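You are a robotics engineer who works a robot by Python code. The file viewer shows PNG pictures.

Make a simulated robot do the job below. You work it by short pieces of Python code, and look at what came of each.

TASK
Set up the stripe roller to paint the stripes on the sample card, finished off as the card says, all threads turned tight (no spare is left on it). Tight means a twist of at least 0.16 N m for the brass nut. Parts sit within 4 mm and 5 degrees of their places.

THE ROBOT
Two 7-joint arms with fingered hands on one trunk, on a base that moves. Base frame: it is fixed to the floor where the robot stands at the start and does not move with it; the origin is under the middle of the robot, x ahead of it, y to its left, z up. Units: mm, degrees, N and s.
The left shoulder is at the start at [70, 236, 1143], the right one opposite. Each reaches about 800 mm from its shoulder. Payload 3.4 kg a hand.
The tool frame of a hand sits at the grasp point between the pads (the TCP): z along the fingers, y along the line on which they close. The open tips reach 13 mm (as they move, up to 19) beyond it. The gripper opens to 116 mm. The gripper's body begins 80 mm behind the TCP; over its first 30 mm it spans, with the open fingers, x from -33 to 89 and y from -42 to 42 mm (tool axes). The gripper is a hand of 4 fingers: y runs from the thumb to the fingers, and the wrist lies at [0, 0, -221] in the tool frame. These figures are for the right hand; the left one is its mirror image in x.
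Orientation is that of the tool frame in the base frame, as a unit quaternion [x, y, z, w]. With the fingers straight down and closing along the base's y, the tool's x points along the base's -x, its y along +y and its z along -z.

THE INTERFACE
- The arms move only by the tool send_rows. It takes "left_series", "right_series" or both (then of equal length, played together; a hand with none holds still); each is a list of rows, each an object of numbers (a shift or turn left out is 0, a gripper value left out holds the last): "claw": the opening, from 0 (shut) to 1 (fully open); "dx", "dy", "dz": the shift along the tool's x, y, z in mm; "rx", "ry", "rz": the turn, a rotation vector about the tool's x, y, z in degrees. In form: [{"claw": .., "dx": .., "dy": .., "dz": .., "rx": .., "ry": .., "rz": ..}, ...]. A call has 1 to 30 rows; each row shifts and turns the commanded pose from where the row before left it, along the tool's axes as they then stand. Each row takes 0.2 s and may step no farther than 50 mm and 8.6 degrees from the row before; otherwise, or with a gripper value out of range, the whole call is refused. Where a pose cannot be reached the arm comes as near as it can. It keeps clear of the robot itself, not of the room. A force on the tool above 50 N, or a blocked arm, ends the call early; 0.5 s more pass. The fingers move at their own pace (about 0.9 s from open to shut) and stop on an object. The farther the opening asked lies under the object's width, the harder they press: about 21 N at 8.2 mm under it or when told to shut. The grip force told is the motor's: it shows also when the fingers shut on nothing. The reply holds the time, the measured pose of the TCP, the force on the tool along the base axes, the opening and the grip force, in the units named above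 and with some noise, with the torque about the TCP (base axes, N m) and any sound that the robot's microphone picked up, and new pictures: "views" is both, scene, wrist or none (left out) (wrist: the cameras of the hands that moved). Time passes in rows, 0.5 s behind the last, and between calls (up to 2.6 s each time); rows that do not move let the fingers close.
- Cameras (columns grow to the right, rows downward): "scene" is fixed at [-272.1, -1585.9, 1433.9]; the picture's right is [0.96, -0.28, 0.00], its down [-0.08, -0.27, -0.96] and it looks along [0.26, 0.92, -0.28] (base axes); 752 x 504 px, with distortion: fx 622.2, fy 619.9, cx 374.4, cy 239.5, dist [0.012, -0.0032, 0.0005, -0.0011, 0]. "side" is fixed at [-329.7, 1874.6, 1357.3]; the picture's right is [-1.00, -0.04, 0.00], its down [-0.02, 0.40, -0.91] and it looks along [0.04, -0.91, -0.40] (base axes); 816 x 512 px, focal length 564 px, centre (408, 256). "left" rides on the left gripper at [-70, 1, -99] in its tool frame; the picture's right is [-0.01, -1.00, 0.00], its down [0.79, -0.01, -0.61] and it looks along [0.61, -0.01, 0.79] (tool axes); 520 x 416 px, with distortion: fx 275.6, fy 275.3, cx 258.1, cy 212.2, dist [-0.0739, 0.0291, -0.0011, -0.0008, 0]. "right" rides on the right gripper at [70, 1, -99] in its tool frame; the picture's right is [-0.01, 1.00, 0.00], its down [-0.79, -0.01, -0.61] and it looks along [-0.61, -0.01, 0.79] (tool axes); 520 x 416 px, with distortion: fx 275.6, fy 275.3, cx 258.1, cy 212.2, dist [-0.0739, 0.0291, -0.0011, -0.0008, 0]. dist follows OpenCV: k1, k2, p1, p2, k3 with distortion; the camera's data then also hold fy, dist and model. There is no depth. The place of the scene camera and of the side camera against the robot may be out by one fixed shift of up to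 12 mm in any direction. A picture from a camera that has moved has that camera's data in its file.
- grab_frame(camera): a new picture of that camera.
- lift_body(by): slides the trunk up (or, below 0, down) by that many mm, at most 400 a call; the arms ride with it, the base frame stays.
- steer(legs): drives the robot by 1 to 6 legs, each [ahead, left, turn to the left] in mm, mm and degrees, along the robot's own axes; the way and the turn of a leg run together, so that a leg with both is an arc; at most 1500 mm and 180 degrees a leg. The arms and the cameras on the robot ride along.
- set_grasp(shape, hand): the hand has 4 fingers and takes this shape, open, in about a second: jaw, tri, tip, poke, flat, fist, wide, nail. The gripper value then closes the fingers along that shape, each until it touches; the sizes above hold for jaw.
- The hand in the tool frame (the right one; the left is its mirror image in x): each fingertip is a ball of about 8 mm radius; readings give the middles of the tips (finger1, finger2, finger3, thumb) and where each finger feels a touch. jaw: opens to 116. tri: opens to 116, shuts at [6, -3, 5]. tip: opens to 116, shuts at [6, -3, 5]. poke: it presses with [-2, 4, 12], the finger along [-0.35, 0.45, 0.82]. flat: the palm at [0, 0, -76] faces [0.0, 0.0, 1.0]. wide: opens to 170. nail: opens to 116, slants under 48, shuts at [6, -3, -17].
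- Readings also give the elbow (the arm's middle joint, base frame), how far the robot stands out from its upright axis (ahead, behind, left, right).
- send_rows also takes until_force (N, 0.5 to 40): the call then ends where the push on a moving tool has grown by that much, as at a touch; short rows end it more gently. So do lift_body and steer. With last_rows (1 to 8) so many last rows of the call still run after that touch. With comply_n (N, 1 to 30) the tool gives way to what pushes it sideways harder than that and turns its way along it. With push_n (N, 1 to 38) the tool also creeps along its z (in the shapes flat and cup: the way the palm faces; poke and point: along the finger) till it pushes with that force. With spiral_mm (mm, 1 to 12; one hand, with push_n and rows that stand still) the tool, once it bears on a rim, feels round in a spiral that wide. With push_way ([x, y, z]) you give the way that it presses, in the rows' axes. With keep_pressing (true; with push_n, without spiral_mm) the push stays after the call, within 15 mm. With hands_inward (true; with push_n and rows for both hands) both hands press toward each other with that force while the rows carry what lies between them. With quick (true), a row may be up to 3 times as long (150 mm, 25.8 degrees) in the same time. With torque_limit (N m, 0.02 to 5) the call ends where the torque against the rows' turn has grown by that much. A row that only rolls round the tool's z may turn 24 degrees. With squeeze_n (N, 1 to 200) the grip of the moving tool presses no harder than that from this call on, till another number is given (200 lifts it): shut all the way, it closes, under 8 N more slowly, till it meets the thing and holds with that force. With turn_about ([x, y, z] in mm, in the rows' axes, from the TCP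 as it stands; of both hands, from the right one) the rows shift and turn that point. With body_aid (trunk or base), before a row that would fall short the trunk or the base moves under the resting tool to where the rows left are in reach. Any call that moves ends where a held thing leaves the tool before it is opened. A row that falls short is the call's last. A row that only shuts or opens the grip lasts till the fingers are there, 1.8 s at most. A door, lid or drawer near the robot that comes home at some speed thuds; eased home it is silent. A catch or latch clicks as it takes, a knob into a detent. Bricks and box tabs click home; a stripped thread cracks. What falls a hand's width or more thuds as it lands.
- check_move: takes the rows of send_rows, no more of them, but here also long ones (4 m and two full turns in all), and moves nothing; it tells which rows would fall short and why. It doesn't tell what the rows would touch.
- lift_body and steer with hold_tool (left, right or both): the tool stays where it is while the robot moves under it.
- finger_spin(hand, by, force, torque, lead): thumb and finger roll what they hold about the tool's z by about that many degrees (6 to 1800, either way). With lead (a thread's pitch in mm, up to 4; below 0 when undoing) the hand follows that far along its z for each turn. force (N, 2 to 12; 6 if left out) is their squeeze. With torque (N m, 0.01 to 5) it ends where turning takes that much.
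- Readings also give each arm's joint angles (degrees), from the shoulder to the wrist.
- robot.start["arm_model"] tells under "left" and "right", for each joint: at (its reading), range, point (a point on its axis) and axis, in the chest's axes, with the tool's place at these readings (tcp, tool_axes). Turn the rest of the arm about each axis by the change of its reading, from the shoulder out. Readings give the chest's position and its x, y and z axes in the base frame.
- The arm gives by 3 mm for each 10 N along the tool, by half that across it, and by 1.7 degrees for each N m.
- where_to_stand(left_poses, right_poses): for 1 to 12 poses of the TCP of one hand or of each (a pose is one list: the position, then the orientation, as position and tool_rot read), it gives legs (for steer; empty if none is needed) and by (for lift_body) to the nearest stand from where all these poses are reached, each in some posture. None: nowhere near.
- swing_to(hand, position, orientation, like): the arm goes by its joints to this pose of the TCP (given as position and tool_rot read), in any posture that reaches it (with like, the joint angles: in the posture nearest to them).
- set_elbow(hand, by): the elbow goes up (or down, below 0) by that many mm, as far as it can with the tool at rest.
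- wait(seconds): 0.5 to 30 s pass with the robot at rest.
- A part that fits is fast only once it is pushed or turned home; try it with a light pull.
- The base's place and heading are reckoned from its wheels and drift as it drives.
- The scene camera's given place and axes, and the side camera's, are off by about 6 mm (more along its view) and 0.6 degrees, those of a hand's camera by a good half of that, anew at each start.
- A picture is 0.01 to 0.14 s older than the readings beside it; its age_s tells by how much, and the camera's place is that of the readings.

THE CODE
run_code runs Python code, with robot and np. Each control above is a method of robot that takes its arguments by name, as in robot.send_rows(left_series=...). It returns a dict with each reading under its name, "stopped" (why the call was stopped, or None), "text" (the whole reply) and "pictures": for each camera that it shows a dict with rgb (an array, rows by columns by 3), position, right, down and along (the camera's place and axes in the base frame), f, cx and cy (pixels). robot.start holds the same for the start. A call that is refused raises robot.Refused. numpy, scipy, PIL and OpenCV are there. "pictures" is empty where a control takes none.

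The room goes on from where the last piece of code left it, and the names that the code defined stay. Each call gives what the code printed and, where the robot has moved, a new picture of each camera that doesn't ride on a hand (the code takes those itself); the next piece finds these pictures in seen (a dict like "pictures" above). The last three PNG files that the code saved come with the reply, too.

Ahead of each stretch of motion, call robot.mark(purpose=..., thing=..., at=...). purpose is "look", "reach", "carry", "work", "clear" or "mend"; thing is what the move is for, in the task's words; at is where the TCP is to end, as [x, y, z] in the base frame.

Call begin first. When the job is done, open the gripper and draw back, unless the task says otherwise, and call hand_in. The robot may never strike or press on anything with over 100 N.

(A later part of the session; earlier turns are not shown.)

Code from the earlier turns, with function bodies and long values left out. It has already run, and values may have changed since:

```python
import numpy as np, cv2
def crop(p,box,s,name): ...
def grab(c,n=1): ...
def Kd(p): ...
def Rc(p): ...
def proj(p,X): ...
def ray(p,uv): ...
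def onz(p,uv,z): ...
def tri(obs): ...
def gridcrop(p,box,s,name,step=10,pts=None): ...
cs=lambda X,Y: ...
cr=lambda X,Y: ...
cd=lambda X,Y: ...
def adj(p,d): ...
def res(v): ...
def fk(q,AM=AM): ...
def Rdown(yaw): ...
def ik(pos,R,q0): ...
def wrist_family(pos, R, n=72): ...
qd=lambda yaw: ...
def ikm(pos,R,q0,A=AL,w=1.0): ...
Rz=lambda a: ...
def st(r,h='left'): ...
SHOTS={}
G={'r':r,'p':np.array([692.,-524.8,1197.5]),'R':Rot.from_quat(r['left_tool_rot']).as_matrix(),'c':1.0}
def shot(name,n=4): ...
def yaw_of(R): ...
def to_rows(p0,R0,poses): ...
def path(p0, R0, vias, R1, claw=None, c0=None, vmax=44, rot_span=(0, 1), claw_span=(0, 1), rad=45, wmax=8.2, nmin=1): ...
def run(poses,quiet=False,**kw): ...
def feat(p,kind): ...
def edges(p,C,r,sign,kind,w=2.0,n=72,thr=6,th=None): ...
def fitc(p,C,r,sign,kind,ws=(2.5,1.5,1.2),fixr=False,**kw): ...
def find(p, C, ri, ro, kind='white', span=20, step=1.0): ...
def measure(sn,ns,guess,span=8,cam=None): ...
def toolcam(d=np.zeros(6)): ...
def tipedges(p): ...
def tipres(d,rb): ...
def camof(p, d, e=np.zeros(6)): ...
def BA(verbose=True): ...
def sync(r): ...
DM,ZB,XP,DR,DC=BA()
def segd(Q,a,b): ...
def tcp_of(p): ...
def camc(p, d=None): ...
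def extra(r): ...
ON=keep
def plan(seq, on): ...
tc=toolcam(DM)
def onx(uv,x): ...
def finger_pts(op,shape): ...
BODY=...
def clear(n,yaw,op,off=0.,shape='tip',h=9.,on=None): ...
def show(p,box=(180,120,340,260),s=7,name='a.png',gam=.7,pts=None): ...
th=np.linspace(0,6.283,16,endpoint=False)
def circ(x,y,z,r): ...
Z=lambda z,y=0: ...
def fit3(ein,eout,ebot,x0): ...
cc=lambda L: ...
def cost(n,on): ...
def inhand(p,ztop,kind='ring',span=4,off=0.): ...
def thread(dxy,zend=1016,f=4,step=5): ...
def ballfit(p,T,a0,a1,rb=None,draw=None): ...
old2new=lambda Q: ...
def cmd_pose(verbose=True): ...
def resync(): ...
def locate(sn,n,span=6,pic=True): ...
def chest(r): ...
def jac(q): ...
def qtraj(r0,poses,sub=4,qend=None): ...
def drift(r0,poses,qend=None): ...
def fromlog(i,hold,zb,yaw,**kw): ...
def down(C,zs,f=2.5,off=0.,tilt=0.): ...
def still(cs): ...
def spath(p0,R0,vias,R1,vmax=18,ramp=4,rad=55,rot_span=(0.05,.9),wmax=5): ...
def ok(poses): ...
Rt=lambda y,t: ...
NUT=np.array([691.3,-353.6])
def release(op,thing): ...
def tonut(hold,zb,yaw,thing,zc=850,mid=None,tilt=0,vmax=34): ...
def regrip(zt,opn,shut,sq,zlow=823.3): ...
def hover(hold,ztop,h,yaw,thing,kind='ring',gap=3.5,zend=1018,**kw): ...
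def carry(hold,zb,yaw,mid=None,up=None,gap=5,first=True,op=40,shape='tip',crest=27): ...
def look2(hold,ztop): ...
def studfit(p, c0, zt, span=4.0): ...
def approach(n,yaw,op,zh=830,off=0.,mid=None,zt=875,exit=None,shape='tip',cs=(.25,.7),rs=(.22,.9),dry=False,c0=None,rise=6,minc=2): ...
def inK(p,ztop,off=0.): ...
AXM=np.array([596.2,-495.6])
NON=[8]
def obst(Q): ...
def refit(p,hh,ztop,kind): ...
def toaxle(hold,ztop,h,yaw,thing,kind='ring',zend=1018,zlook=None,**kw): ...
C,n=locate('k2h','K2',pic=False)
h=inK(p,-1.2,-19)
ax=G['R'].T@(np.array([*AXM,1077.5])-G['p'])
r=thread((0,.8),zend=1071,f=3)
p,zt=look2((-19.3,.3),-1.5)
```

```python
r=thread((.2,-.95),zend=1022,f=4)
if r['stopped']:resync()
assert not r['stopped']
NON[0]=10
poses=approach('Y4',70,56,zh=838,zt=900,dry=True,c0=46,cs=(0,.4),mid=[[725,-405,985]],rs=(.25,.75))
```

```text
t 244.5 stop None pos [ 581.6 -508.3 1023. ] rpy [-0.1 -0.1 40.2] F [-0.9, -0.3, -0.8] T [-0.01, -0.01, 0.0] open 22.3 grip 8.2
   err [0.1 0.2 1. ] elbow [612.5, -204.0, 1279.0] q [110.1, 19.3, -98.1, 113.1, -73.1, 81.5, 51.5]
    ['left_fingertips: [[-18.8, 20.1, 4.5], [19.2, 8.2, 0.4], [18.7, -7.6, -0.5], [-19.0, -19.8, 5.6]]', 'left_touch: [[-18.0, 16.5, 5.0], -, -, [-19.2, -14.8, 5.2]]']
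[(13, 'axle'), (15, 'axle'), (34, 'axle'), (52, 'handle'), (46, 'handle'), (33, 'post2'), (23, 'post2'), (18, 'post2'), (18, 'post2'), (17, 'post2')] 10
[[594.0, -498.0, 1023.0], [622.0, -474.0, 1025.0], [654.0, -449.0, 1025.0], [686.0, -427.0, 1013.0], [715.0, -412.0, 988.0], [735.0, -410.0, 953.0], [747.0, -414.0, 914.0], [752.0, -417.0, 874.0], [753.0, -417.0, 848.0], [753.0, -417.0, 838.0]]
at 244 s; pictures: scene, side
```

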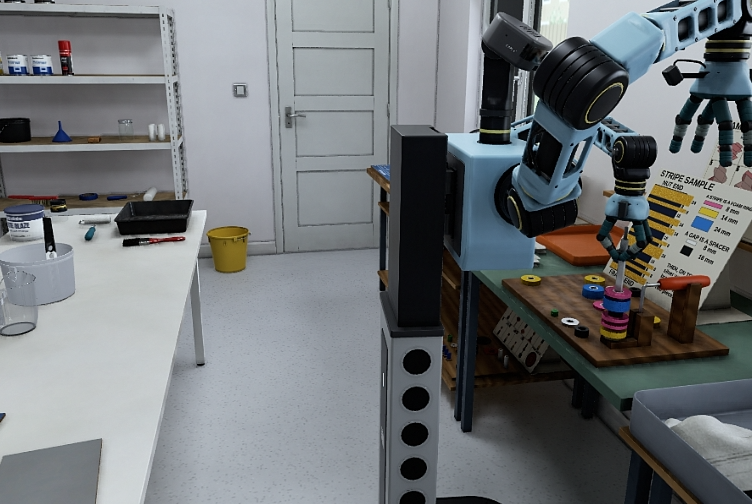

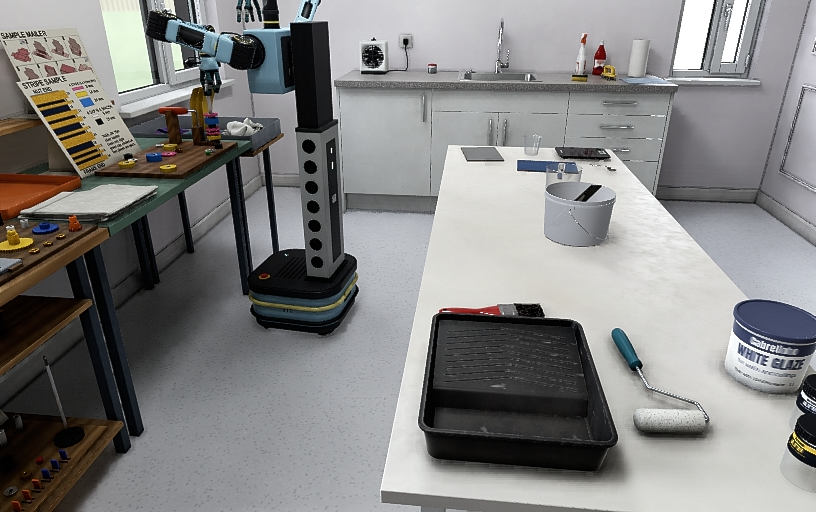

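```python
r=release(46,'black spacer')
assert not any(r.get('left_touch') or [])
poses=approach('Y4',70,56,zh=838,zt=900,cs=(0,.4),mid=[[725,-405,985]],rs=(.25,.75))
r=run(poses);extra(r)
C,n=locate('y4h','Y4')
```

```text
['left_fingertips: [[-18.8, 31.9, 5.6], [19.0, 30.3, 5.5], [18.8, -29.6, 5.3], [-19.3, -30.4, 4.9]]']
(13, 'axle') 10
t 248.3 stop None pos [ 755.1 -416.   835.1] rpy [-0.   0.2 69.8] F [-0.4, -0.1, -0.2] T [-0.04, 0.01, 0.0] open 55.6 grip 0.1
   err [ 2.2  0.8 -2.9] elbow [621.5, -168.3, 1179.3] q [89.5, 27.7, -113.0, 85.7, -88.6, 66.6, 47.7]
    ['left_fingertips: [[-19.4, 36.4, 5.2], [19.3, 35.7, 5.5], [19.1, -36.1, 3.7], [-18.8, -36.0, 5.3]]']
Y4 seen [ 753.4 -416.3  816. ] 8.39 69 11.18 71 shift [-0.5 -0.4] in tool [-0.7 -0.3 22. ]
at 248 s; pictures: scene, side, b.png, a.png
```

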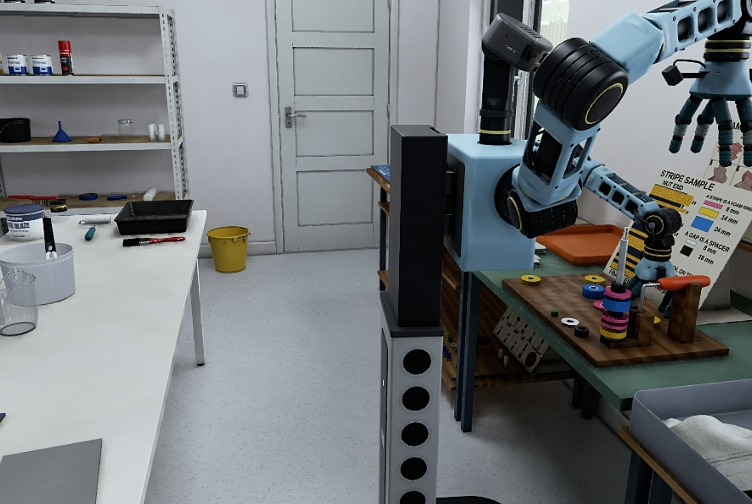

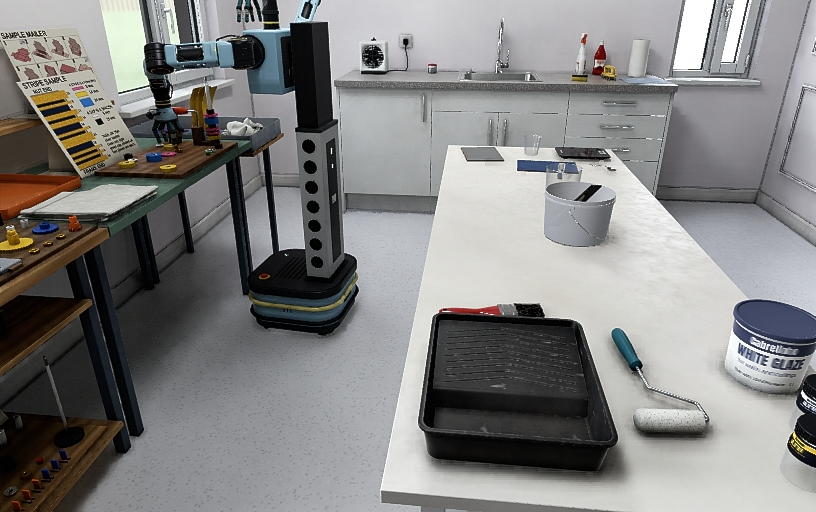

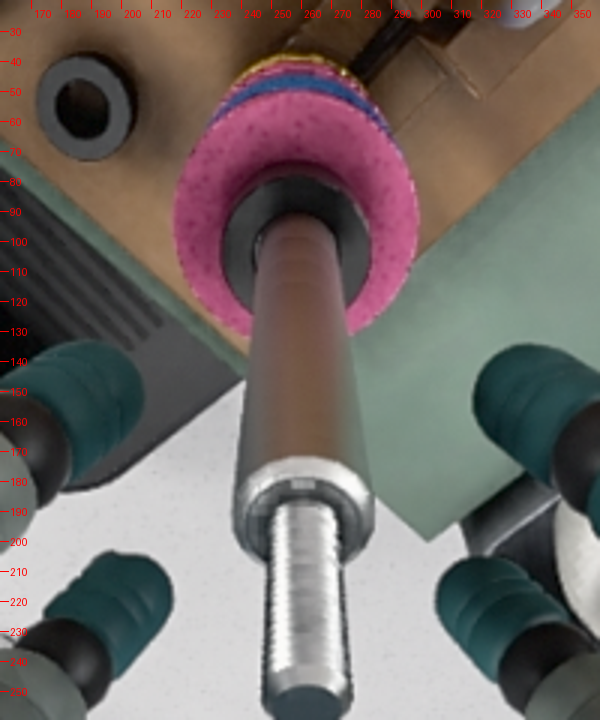

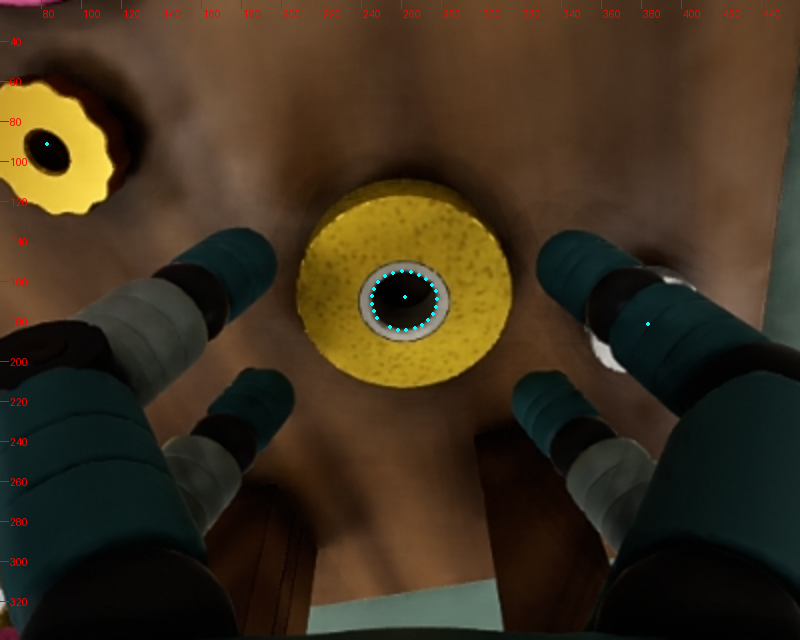

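```python
r=down(C,(832,827,822,818,815.5,814.8),f=2.5);extra(r)
assert G['p'][2]<816.5
r=run(still([28,None,None]),squeeze_n=9);extra(r)
p=shot('y4g');show(p,(160,80,360,260),4,'a.png')
for z_ in (0,1,2):print(inhand(p,z_,'ring'))
ON.discard('Y4')
for n in ('W3','W5'):
  for off in (-19,19):
    print(n,off,[(y,*clear(n,y,38,off=off)[0],*clear(n,y,38,off=off)[1]) for y in range(-60,121,10) if clear(n,y,38,off=off)[0][0]>1 and clear(n,y,38,off=off)[1][0]>0])
```

```text
t 249.8 stop None pos [ 752.5 -414.8  814.9] rpy [-0.2  0.1 69.8] F [1.1, 0.4, 0.7] T [-0.03, -0.02, 0.02] open 55.6 grip 0.0
   err [-0.7  1.4  0.1] elbow [619.2, -169.4, 1167.2] q [87.2, 26.8, -113.8, 83.9, -90.0, 64.6, 47.5]
    ['left_fingertips: [[-19.4, 36.4, 5.2], [19.3, 35.7, 5.5], [19.1, -36.1, 3.7], [-18.8, -36.0, 5.3]]']
t 251.1 stop None pos [ 752.5 -414.8  814.7] rpy [-0.2  0.1 69.8] F [0.1, -0.3, -0.7] T [-0.02, 0.0, -0.02] open 39.8 grip 9.2
   err [-0.7  1.4 -0.1] elbow [619.2, -169.4, 1167.2] q [87.2, 26.8, -113.8, 83.9, -90.0, 64.6, 47.5]
    ['left_fingertips: [[-19.9, 26.2, 3.9], [19.2, 27.1, 3.9], [19.0, -25.6, 4.2], [-18.8, -26.8, 4.1]]', 'left_touch: [[-15.6, 22.4, 4.4], [14.4, 22.1, 4.2], [15.5, -22.7, 3.8], [-15.5, -23.4, 4.1]]']
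[[-1.11, -0.53, 0.0, 11.21, 72]]
[[-0.43, -0.56, 1.0, 11.32, 72]]
[[0.25, -0.59, 2.0, 11.43, 72]]
W3 -19 [(10, 1.6, 'Y2', 68.1, 'card'), (20, 2.5, 'Y2', 71.0, 'card')]
W3 19 [(20, 2.5, 'Y2', 39.6, 'card')]
W5 -19 []
W5 19 [(10, 99.0, '', 5.3, 'post2'), (20, 98.0, 'nut', 11.0, 'post2'), (30, 92.7, 'nut', 14.5, 'handle'), (40, 89.2, 'nut', 14.7, 'post2'), (50, 87.8, 'nut', 13.7, 'post2'), (60, 87.3, 'nut', 13.5, 'post2'), (70, 81.2, 'nut', 14.1, 'post2'), (80, 77.6, 'nut', 15.5, 'post2'), (90, 76.9, 'nut', 13.6, 'post2'), (100, 78.9, 'nut', 7.8, 'post2'), (110, 82.5, 'nut', 1.5, 'post2')]
at 251 s; pictures: scene, side, a.png
```

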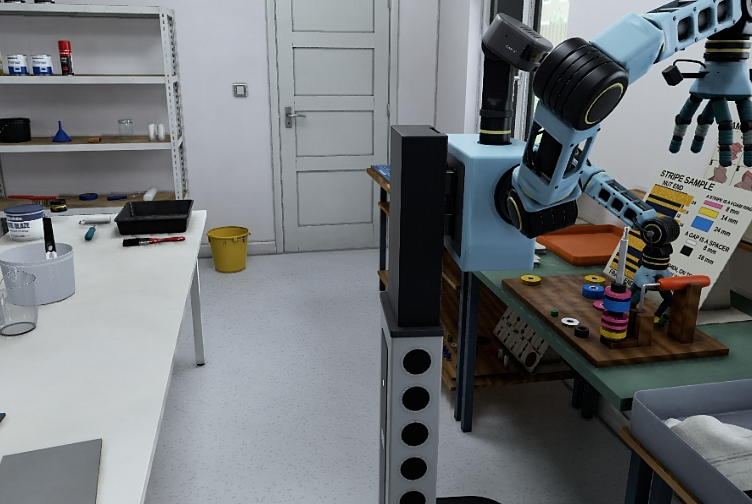

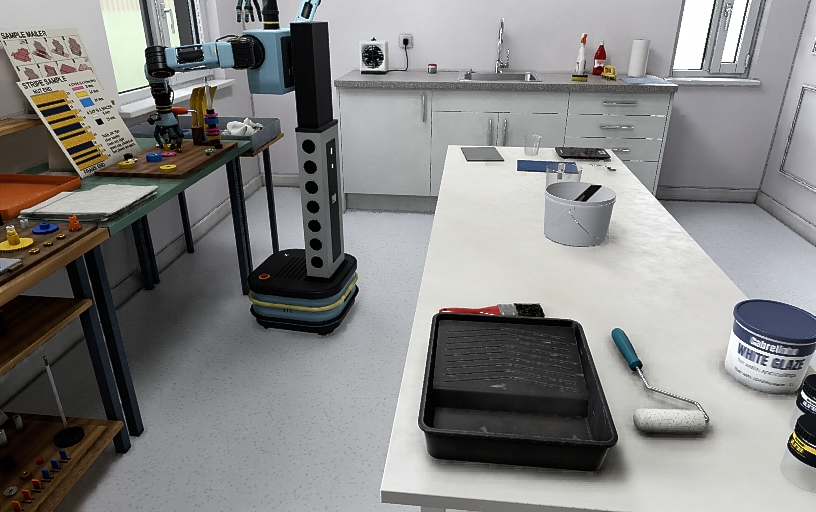

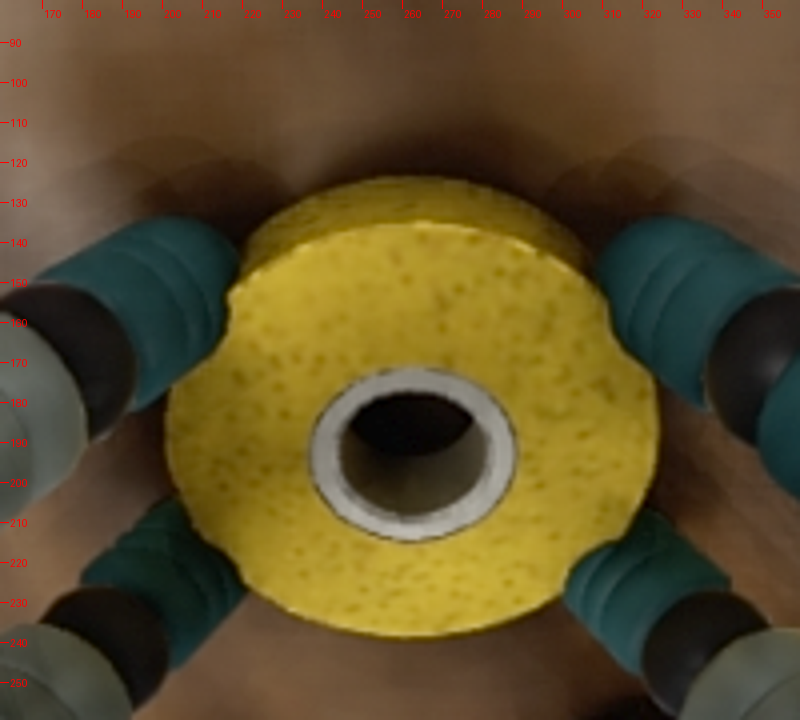

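```python
d=toaxle((-.55,-.55),.8,14,45,'yellow foam ring',up=930)
```

```text
(17, 'post2') 12 [[662.0, -462.0, 1118.0], [622.0, -482.0, 1119.0], [598.0, -494.0, 1108.0], [595.0, -496.0, 1098.0]]
t 254.0 stop None pos [ 596.3 -494.7 1098. ] rpy [ 0.3  0.  45.2] F [0.0, -0.9, 0.0] T [0.0, 0.03, 0.04] open 39.5 grip 8.5
   err [ 0.9  0.9 -0.3] elbow [597.0, -189.8, 1310.8] q [116.3, 22.3, -92.3, 108.6, -64.5, 89.7, 50.9]
    ['left_fingertips: [[-19.9, 26.2, 3.9], [19.2, 27.1, 3.9], [19.0, -25.6, 4.2], [-18.8, -26.8, 4.1]]', 'left_touch: [[-16.1, 22.0, 4.1], [14.6, 22.6, 3.9], [15.9, -23.0, 4.4], [-15.4, -22.9, 3.5]]']
held [-0.45, -0.71, 0.8, 11.32, 72]
t 255.9 stop None pos [ 596.4 -495.3 1067.5] rpy [ 0.1  0.1 45.2] F [0.7, -0.3, 0.3] T [-0.01, 0.03, 0.03] open 39.6 grip 9.3
   err [ 1.   0.1 -2.8] elbow [601.3, -189.8, 1301.5] q [114.6, 22.5, -95.6, 110.7, -67.2, 86.0, 51.4]
    ['left_fingertips: [[-19.9, 26.2, 3.9], [19.2, 27.1, 3.9], [19.0, -25.6, 4.2], [-18.8, -26.8, 4.1]]', 'left_touch: [[-16.8, 21.9, 4.3], [14.6, 22.5, 4.4], [16.2, -23.3, 3.6], [-16.2, -23.0, 4.5]]']
pred [[263.4 205. ]] zt -7.2000000000000455
held [-0.28, -0.56, 0.8, 11.31, 72] stud (array([-0.25,  0.49, -9.16]), 213, np.float64(8.8)) correct [0.03 1.05]
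at 256 s; pictures: scene, side, b.png, a.png
```

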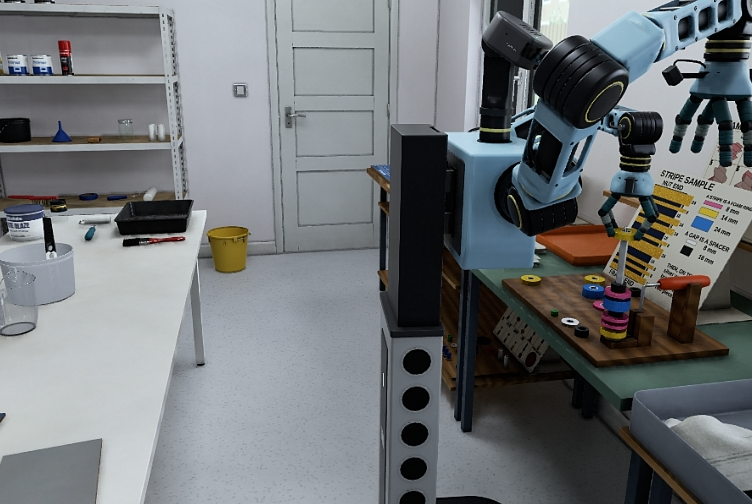

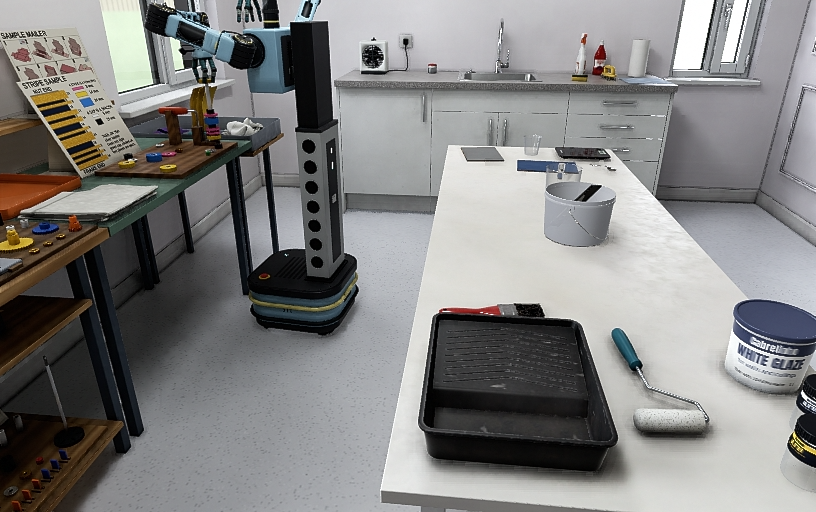

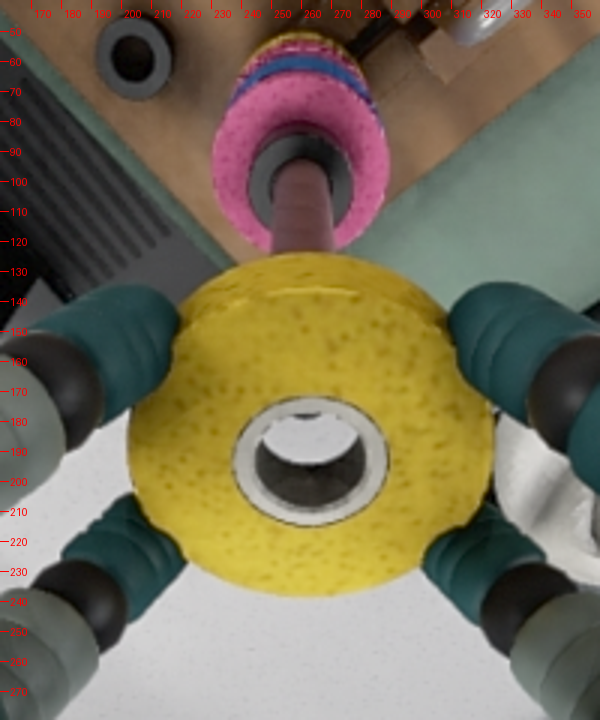

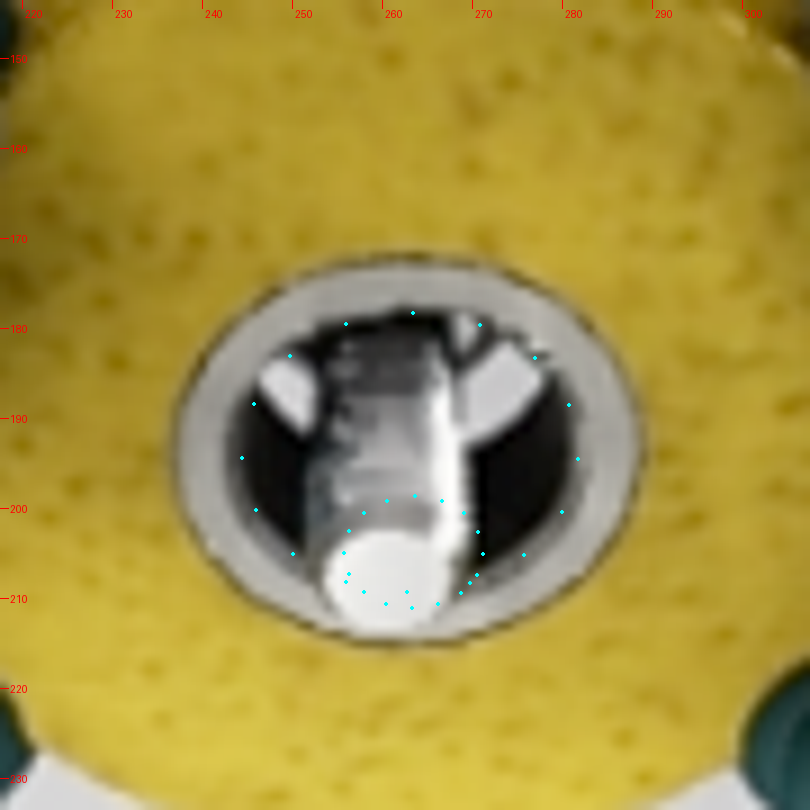

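```python
r=thread((.1,1.0),zend=1020,f=4)
if r['stopped']:resync()
assert not r['stopped']
NON[0]=11
for y in (60,70,80):
    poses=approach('W5',y,37,zh=832,zt=905,off=19,dry=True,c0=52,cs=(.3,.7),mid=[[770,-405,1000]],rs=(.25,.7))
```

```text
t 258.7 stop None pos [ 595.  -493.9 1019.9] rpy [ 0.1  0.1 45.3] F [1.3, -0.4, 1.0] T [0.01, -0.01, 0.0] open 39.3 grip 9.3
   err [ 0.4  0.9 -0.1] elbow [610.4, -193.1, 1280.7] q [110.5, 22.3, -99.9, 113.7, -73.2, 80.9, 53.6]
    ['left_fingertips: [[-19.9, 26.2, 3.9], [19.2, 27.1, 3.9], [19.0, -25.6, 4.2], [-18.8, -26.8, 4.1]]', 'left_touch: [[-15.9, 21.1, 3.7], [15.0, 23.4, 4.0], [16.1, -21.6, 4.2], [-15.8, -23.8, 3.5]]']
[(10, 'axle'), (21, 'axle'), (48, 'axle'), (59, 'handle'), (59, 'handle'), (44, 'post2'), (30, 'post2'), (25, 'handle'), (22, 'handle'), (12, 'post2'), (12, 'post2')] 11
[[606.0, -483.0, 1021.0], [633.0, -457.0, 1023.0], [667.0, -433.0, 1022.0], [705.0, -419.0, 1015.0], [745.0, -411.0, 1004.0], [778.0, -412.0, 981.0], [800.0, -422.0, 947.0], [816.0, -431.0, 909.0], [823.0, -434.0, 869.0], [824.0, -434.0, 842.0], [824.0, -434.0, 832.0]]
[(10, 'axle'), (21, 'axle'), (48, 'axle'), (60, 'handle'), (60, 'handle'), (47, 'post2'), (35, 'post2'), (32, 'post2'), (21, 'handle'), (13, 'post2'), (13, 'post2')] 11
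[[606.0, -483.0, 1021.0], [633.0, -457.0, 1023.0], [666.0, -433.0, 1022.0], [705.0, -419.0, 1015.0], [744.0, -411.0, 1005.0], [777.0, -412.0, 981.0], [798.0, -421.0, 947.0], [814.0, -429.0, 909.0], [820.0, -433.0, 868.0], [821.0, -433.0, 842.0], [821.0, -433.0, 832.0]]
[(10, 'axle'), (19, 'axle'), (40, 'axle'), (59, 'handle'), (61, 'handle'), (56, 'post2'), (45, 'post2'), (33, 'post2'), (26, 'post2'), (19, 'handle'), (14, 'post2'), (14, 'post2')] 12
[[605.0, -484.0, 1021.0], [629.0, -461.0, 1023.0], [658.0, -438.0, 1023.0], [692.0, -423.0, 1018.0], [727.0, -415.0, 1010.0], [760.0, -410.0, 995.0], [785.0, -414.0, 969.0], [802.0, -423.0, 936.0], [813.0, -430.0, 902.0], [817.0, -432.0, 865.0], [817.0, -432.0, 841.0], [817.0, -432.0, 832.0]]
at 259 s; pictures: scene, side
```

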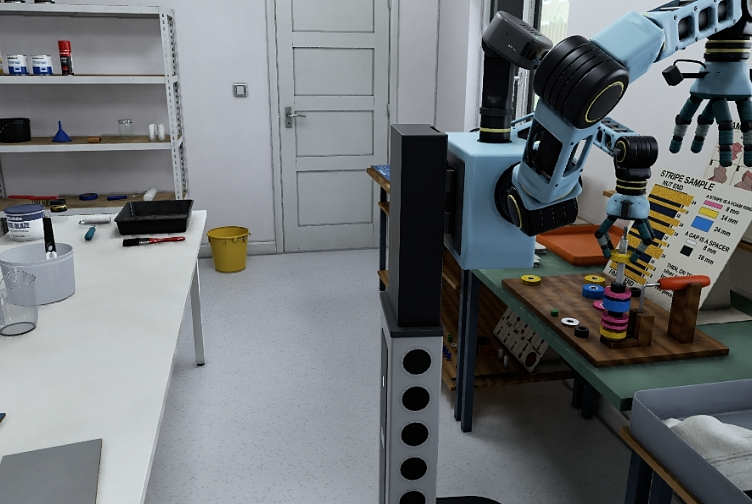

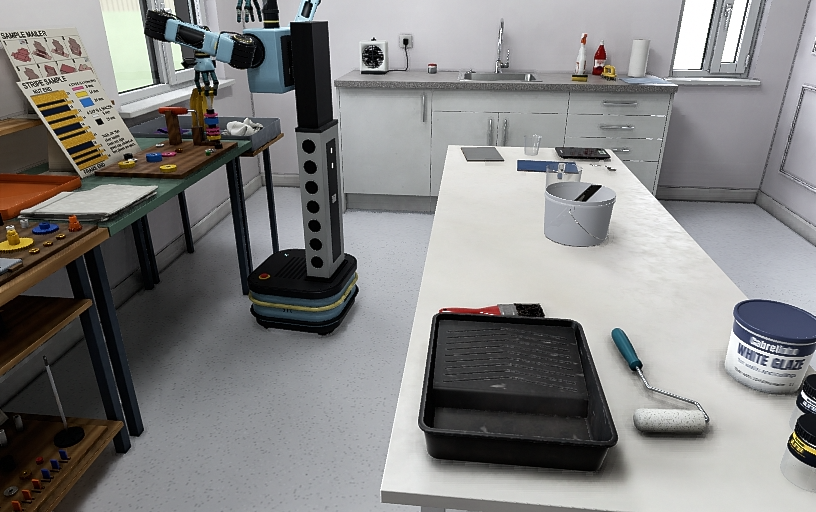

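```python
r=release(52,'yellow foam ring')
assert not any(r.get('left_touch') or [])
sv=XP['W5'].copy();XP['W5']=sv+[1,7,0]
poses=approach('W5',75,37,zh=833,zt=905,off=19,cs=(.3,.7),mid=[[770,-402,1000]],rs=(.25,.7))
XP['W5']=sv
r=run(poses);extra(r)
C,n=locate('w5h','W5')
```

```text
['left_fingertips: [[-18.4, 32.9, 4.4], [19.0, 34.2, 4.4], [18.3, -34.3, 3.7], [-18.2, -33.2, 4.4]]']
(10, 'axle') 11
t 263.1 stop None pos [ 818.8 -425.4  832. ] rpy [-0.   0.2 75. ] F [0.3, 0.1, -0.8] T [-0.01, 0.0, 0.0] open 36.8 grip 0.0
   err [-1.2  0.1 -1. ] elbow [624.7, -211.3, 1160.6] q [85.7, 17.9, -111.0, 61.9, -82.8, 68.2, 38.4]
    ['left_fingertips: [[-19.4, 25.8, 4.3], [19.2, 27.2, 4.5], [18.1, -26.0, 4.2], [-17.7, -27.3, 4.2]]']
W5 seen [ 817.1 -448.6  809.6] 8.39 70 15.78 70 shift [2.1 1.3] in tool [23.  -3.2 23.4]
at 263 s; pictures: scene, side, b.png, a.png
```

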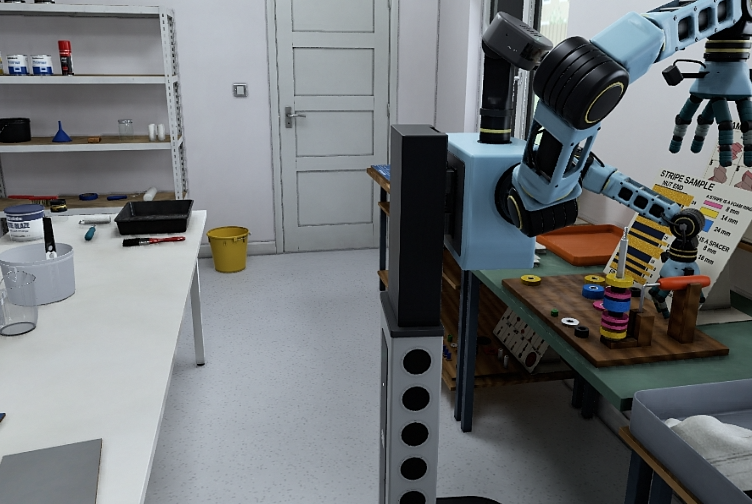

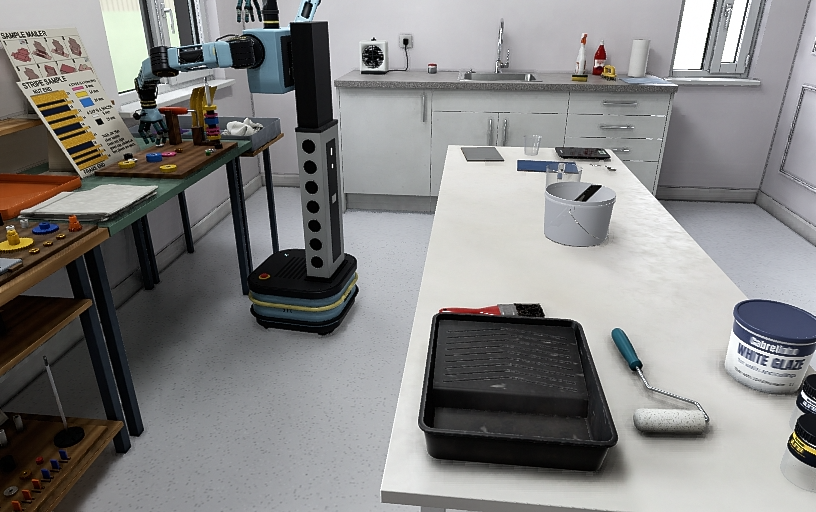

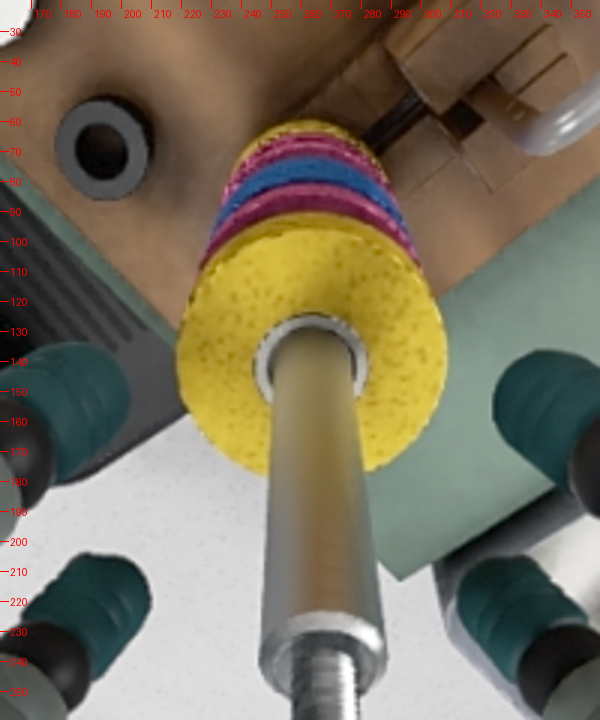

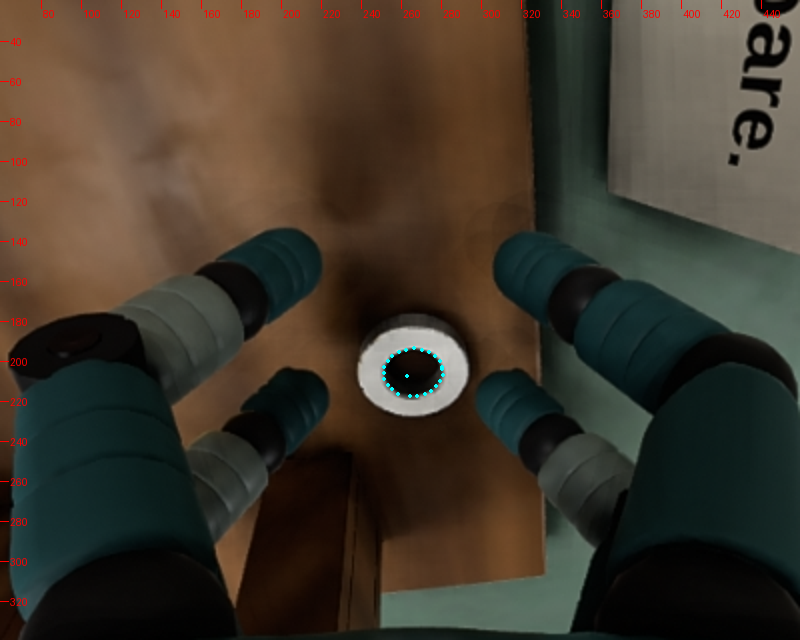

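```python
C2=C.copy();C2[:2]+=[-.8,-.4]
r=down(C2,(829,824,820,816.5,814,812.5,811,809.5,808),f=3,off=19,tilt=-1);extra(r)
p=shot('w5d');
for z_ in (5,6):print(inhand(p,z_,'W',off=19))
show(p,(180,140,340,280),5,'a.png')
```

```text
t 265.1 stop stopped in row 7 (left hand): the force on the tool changed by as much as was asked; the commanded pose now lies on the row's line, as far along as the tool got pos [ 821.3 -431.6  813.1] rpy [-0. -1. 75.] F [-0.9, -0.4, 0.4] T [-0.01, 0.02, -0.02] open 37.1 grip 0.0
   err [ 0.3 -0.9  5.1] elbow [621.1, -229.1, 1149.4] q [83.4, 14.5, -111.5, 56.8, -83.4, 67.7, 37.4]
cmd [ 821.7  -430.66  814.34] [-5.000e-02 -9.700e-01  7.508e+01] rms 0.1 was [ 821.  -430.7  808. ]
    ['left_fingertips: [[-19.4, 25.8, 4.3], [19.2, 27.2, 4.5], [18.1, -26.0, 4.2], [-17.7, -27.3, 4.2]]']
[[17.84, 1.4, 5.02, 8.28, 71], [18.16, 1.41, 5.01, 15.46, 72]]
[[18.65, 1.39, 6.0, 8.35, 71], [18.97, 1.4, 6.0, 15.6, 72]]
at 265 s; pictures: scene, side, a.png
```

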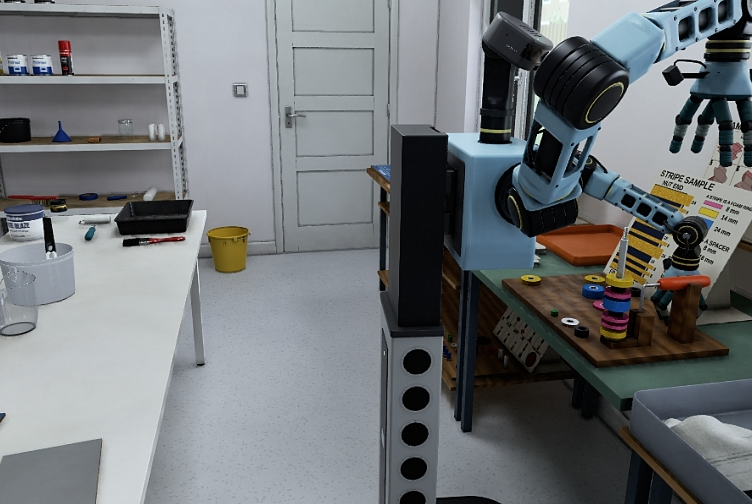

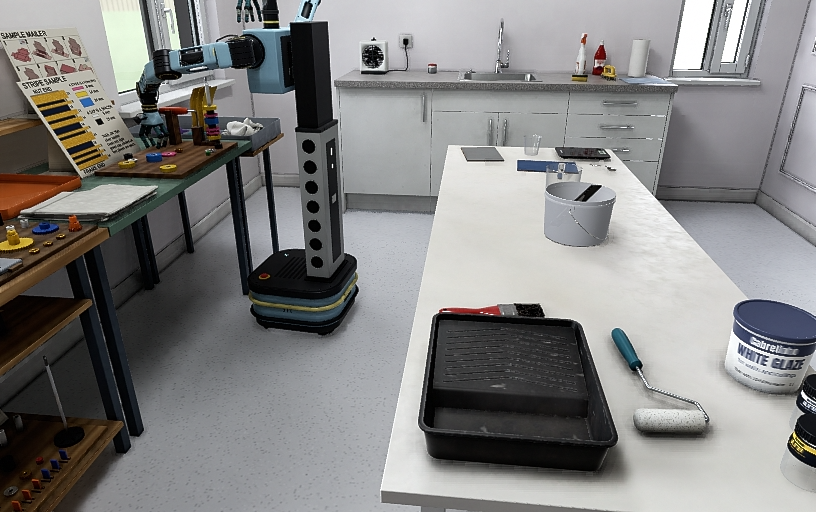

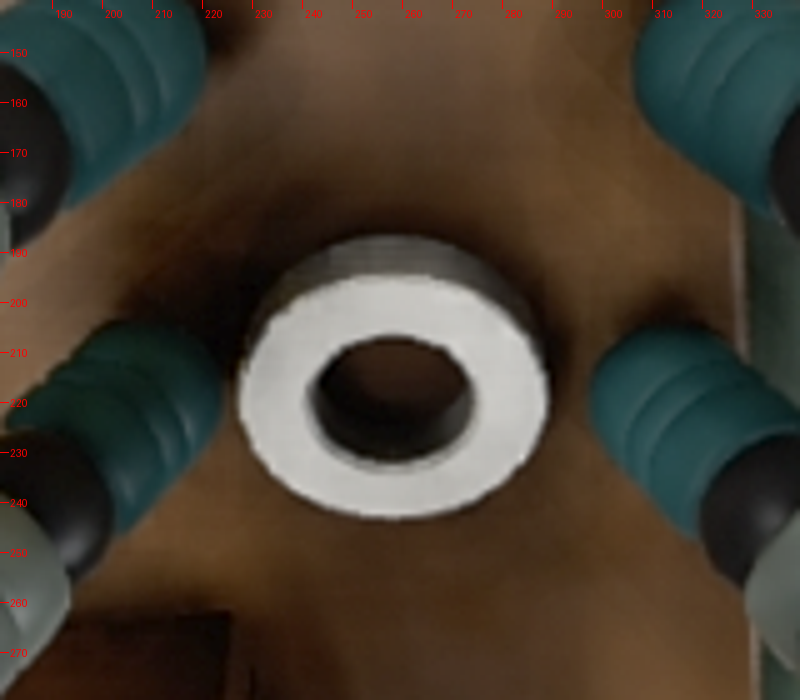

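```python
r=run(still([None]*3+[22]*4),squeeze_n=5,push_n=4);extra(r);resync()
p=shot('w5g');show(p,(180,140,340,280),5,'a.png')
for z_ in (5,6):print(inhand(p,z_,'W',off=19))
def chk(poses,op=24,shape='tip'):
    w=[]
    for q,Rq,c in poses:
        B=np.vstack([finger_pts(op,shape),BODY]);Q=q+B[:,:3]@Rq.T;o=obst(Q);o.pop('stack')
        w.append(min((round(float((v-B[:,3]).min())),k) for k,v in o.items()))
    return w
poses,T,zt=tonut((18.8,.8),14,70,'white spacer',zc=839,tilt=-1,vmax=30,mid=[[805,-385,839]])
print([q.round().tolist() for q,_,_ in poses],zt,chk(poses))
```

```text
t 267.7 stop None pos [ 821.7 -432.4  815.5] rpy [-0.2 -0.8 75. ] F [1.4, 0.8, 6.3] T [-0.11, 0.02, 0.03] open 23.3 grip 0.1
   err [ 0.  -1.7  1.2] elbow [621.1, -229.1, 1149.4] q [83.4, 14.5, -111.4, 56.8, -83.4, 67.5, 37.4]
    ['left_fingertips: [[-19.2, 19.0, 4.4], [19.1, 21.3, 4.3], [19.0, -22.4, 6.2], [-18.3, -19.2, 4.2]]', 'left_touch: [-, [19.9, 17.8, 8.5], [21.2, -19.4, 9.7], -]']
cmd [ 821.34 -430.83  812.38] [-3.0e-02 -9.7e-01  7.5e+01] rms 0.16 was [ 821.7 -430.7  814.3]
[[17.42, -0.56, 5.03, 8.18, 72], [17.75, -0.56, 5.02, 15.4, 57]]
[[18.22, -0.58, 6.01, 8.26, 72], [18.56, -0.59, 6.01, 15.54, 57]]
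[[821.0, -431.0, 816.0], [821.0, -431.0, 823.0], [820.0, -428.0, 834.0], [812.0, -405.0, 839.0], [796.0, -382.0, 839.0], [770.0, -369.0, 839.0], [745.0, -357.0, 839.0], [719.0, -346.0, 839.0], [702.0, -338.0, 837.0], [698.0, -336.0, 833.0]] 828.0259729732104 [(15, 'post2'), (15, 'post2'), (17, 'post2'), (33, 'post2'), (52, 'post2'), (66, 'post2'), (75, 'post2'), (87, 'post2'), (98, 'post2'), (101, 'post2')]
at 268 s; pictures: scene, side, a.png
```

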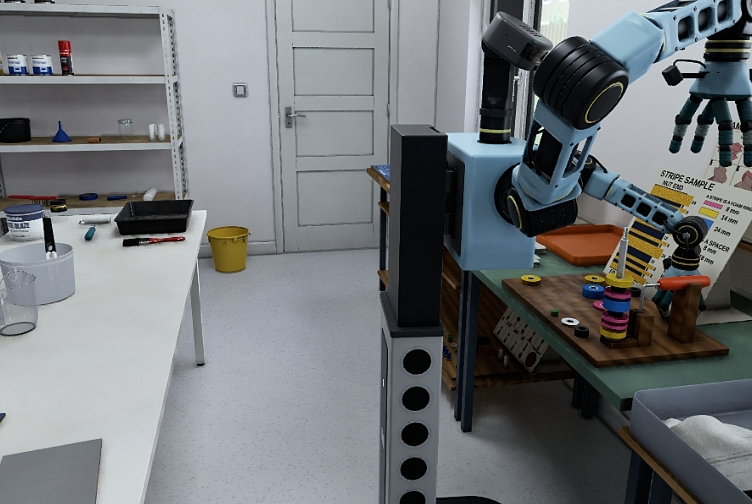

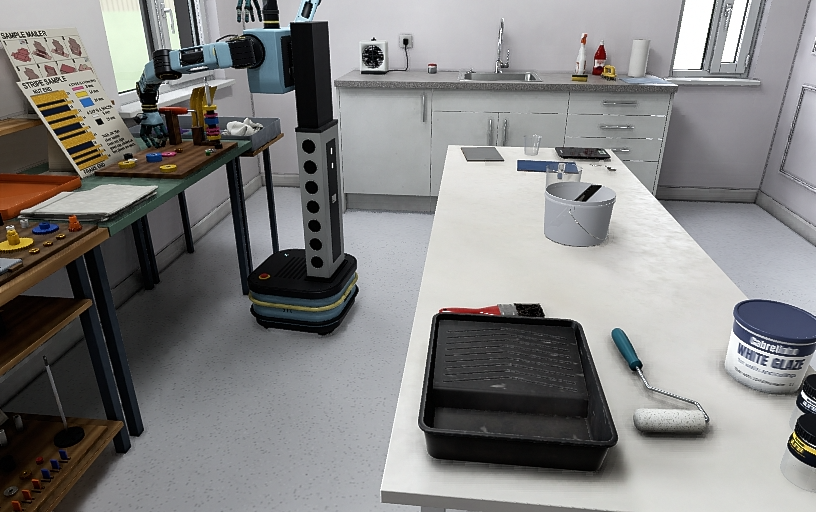

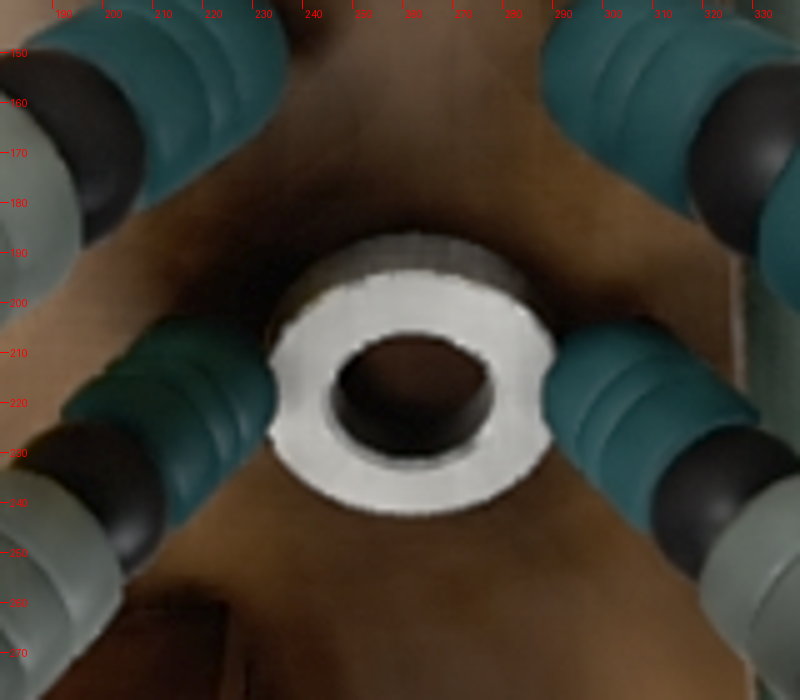

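```python
r=run(still([18]*3),squeeze_n=5,push_n=3);extra(r);resync()
p=shot('w5g');show(p,(180,140,340,280),5,'a.png')
for z_ in (5,6):print(inhand(p,z_,'W',off=19))
```

```text
t 269.4 stop None pos [ 821.2 -432.2  815.3] rpy [-0. -1. 75.] F [1.0, -0.7, 3.4] T [-0.05, 0.0, -0.01] open 20.5 grip 4.5
   err [-0.1 -1.4  2.9] elbow [621.1, -229.1, 1149.4] q [83.4, 14.6, -111.4, 56.9, -83.4, 67.6, 37.4]
    ['left_fingertips: [[-18.7, 10.7, 2.3], [19.1, 21.3, 4.3], [18.1, -20.7, 5.5], [-18.0, -15.7, 3.0]]', 'left_touch: [-, [18.9, 15.8, 6.1], [20.6, -17.8, 8.6], -]']
cmd [ 821.55 -431.    813.74] [-2.000e-02 -9.200e-01  7.502e+01] rms 0.14 was [ 821.3 -430.8  812.4]
[[18.42, -0.39, 5.01, 8.75, 57], [17.96, -0.5, 5.02, 15.36, 58]]
[[18.37, -0.41, 6.01, 8.25, 72], [18.77, -0.53, 6.0, 15.5, 58]]
at 269 s; pictures: scene, side, a.png
```

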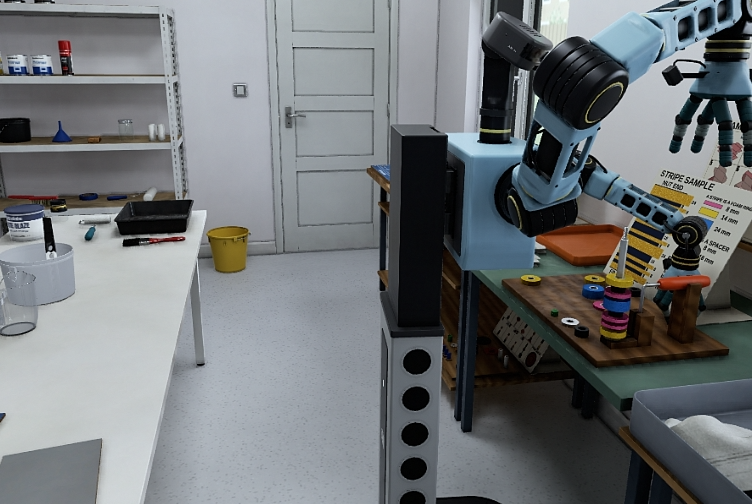

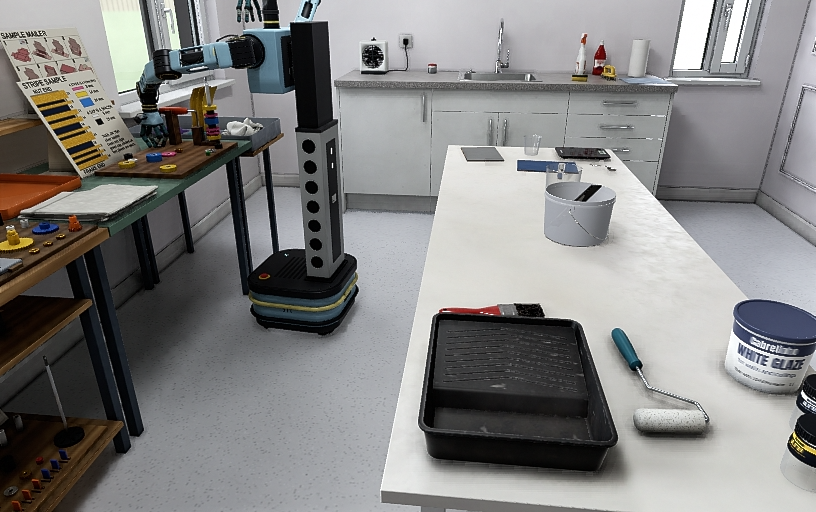

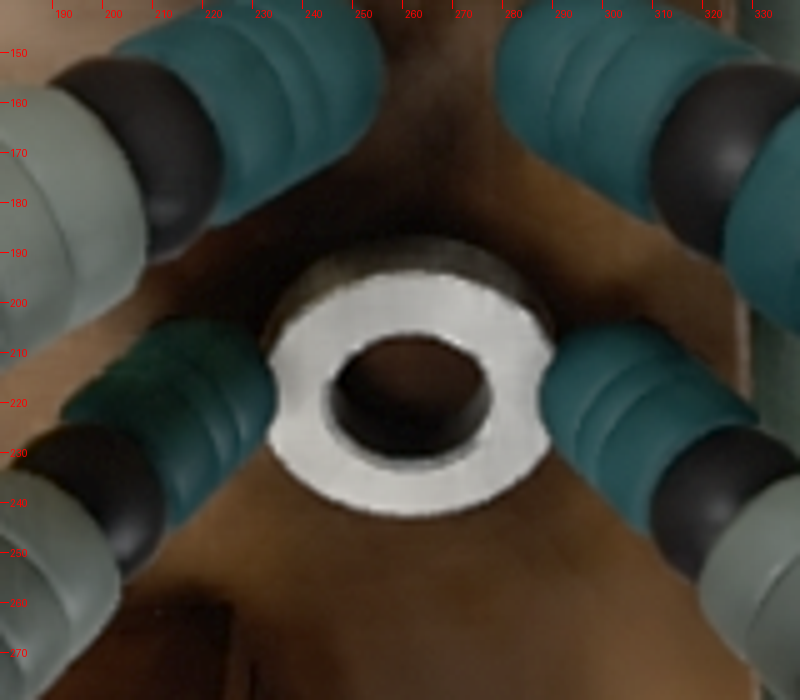

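```python
poses,T,zt=tonut((18.8,-.4),14.4,70,'white spacer',zc=839,tilt=-1,vmax=30,mid=[[800,-388,839]])
print(min(chk(poses)))
r=run(poses);extra(r)
if r['stopped']:resync()
p=shot('w5n');show(p,(180,140,340,280),5,'a.png',pts=proj(camc(p),np.c_[NUT[0]+4.9*np.cos(th),NUT[1]+4.9*np.sin(th),813.7+0*th]))
for z_ in (6,7,8):print(z_,inhand(p,z_,'W',off=19))
```

```text
(15, 'post2')
t 272.0 stop None pos [ 697.7 -334.1  834. ] rpy [ 0.  -0.7 69.8] F [1.0, 0.1, 2.4] T [-0.06, -0.04, 0.02] open 16.1 grip 0.1
   err [0.4 1.9 0.6] elbow [588.4, -84.1, 1189.0] q [92.8, 45.9, -118.2, 107.9, -97.1, 65.1, 53.2]
    ['left_fingertips: [[-19.0, 15.7, 4.5], [19.2, 15.7, 5.7], [19.2, -16.2, 4.5], [-17.7, -17.4, 4.5]]', 'left_touch: [-, -, [15.0, -17.4, 13.6], -]']
6 [[16.21, -1.37, 6.05, 9.2, 28], [18.73, -0.9, 6.0, 14.58, 20]]
7 [[17.11, -1.56, 7.03, 9.34, 30], [19.05, -1.04, 7.0, 14.98, 19]]
8 [[17.89, -1.76, 8.02, 9.64, 25], [19.87, -1.09, 7.98, 15.13, 18]]
at 273 s; pictures: scene, side, a.png
```

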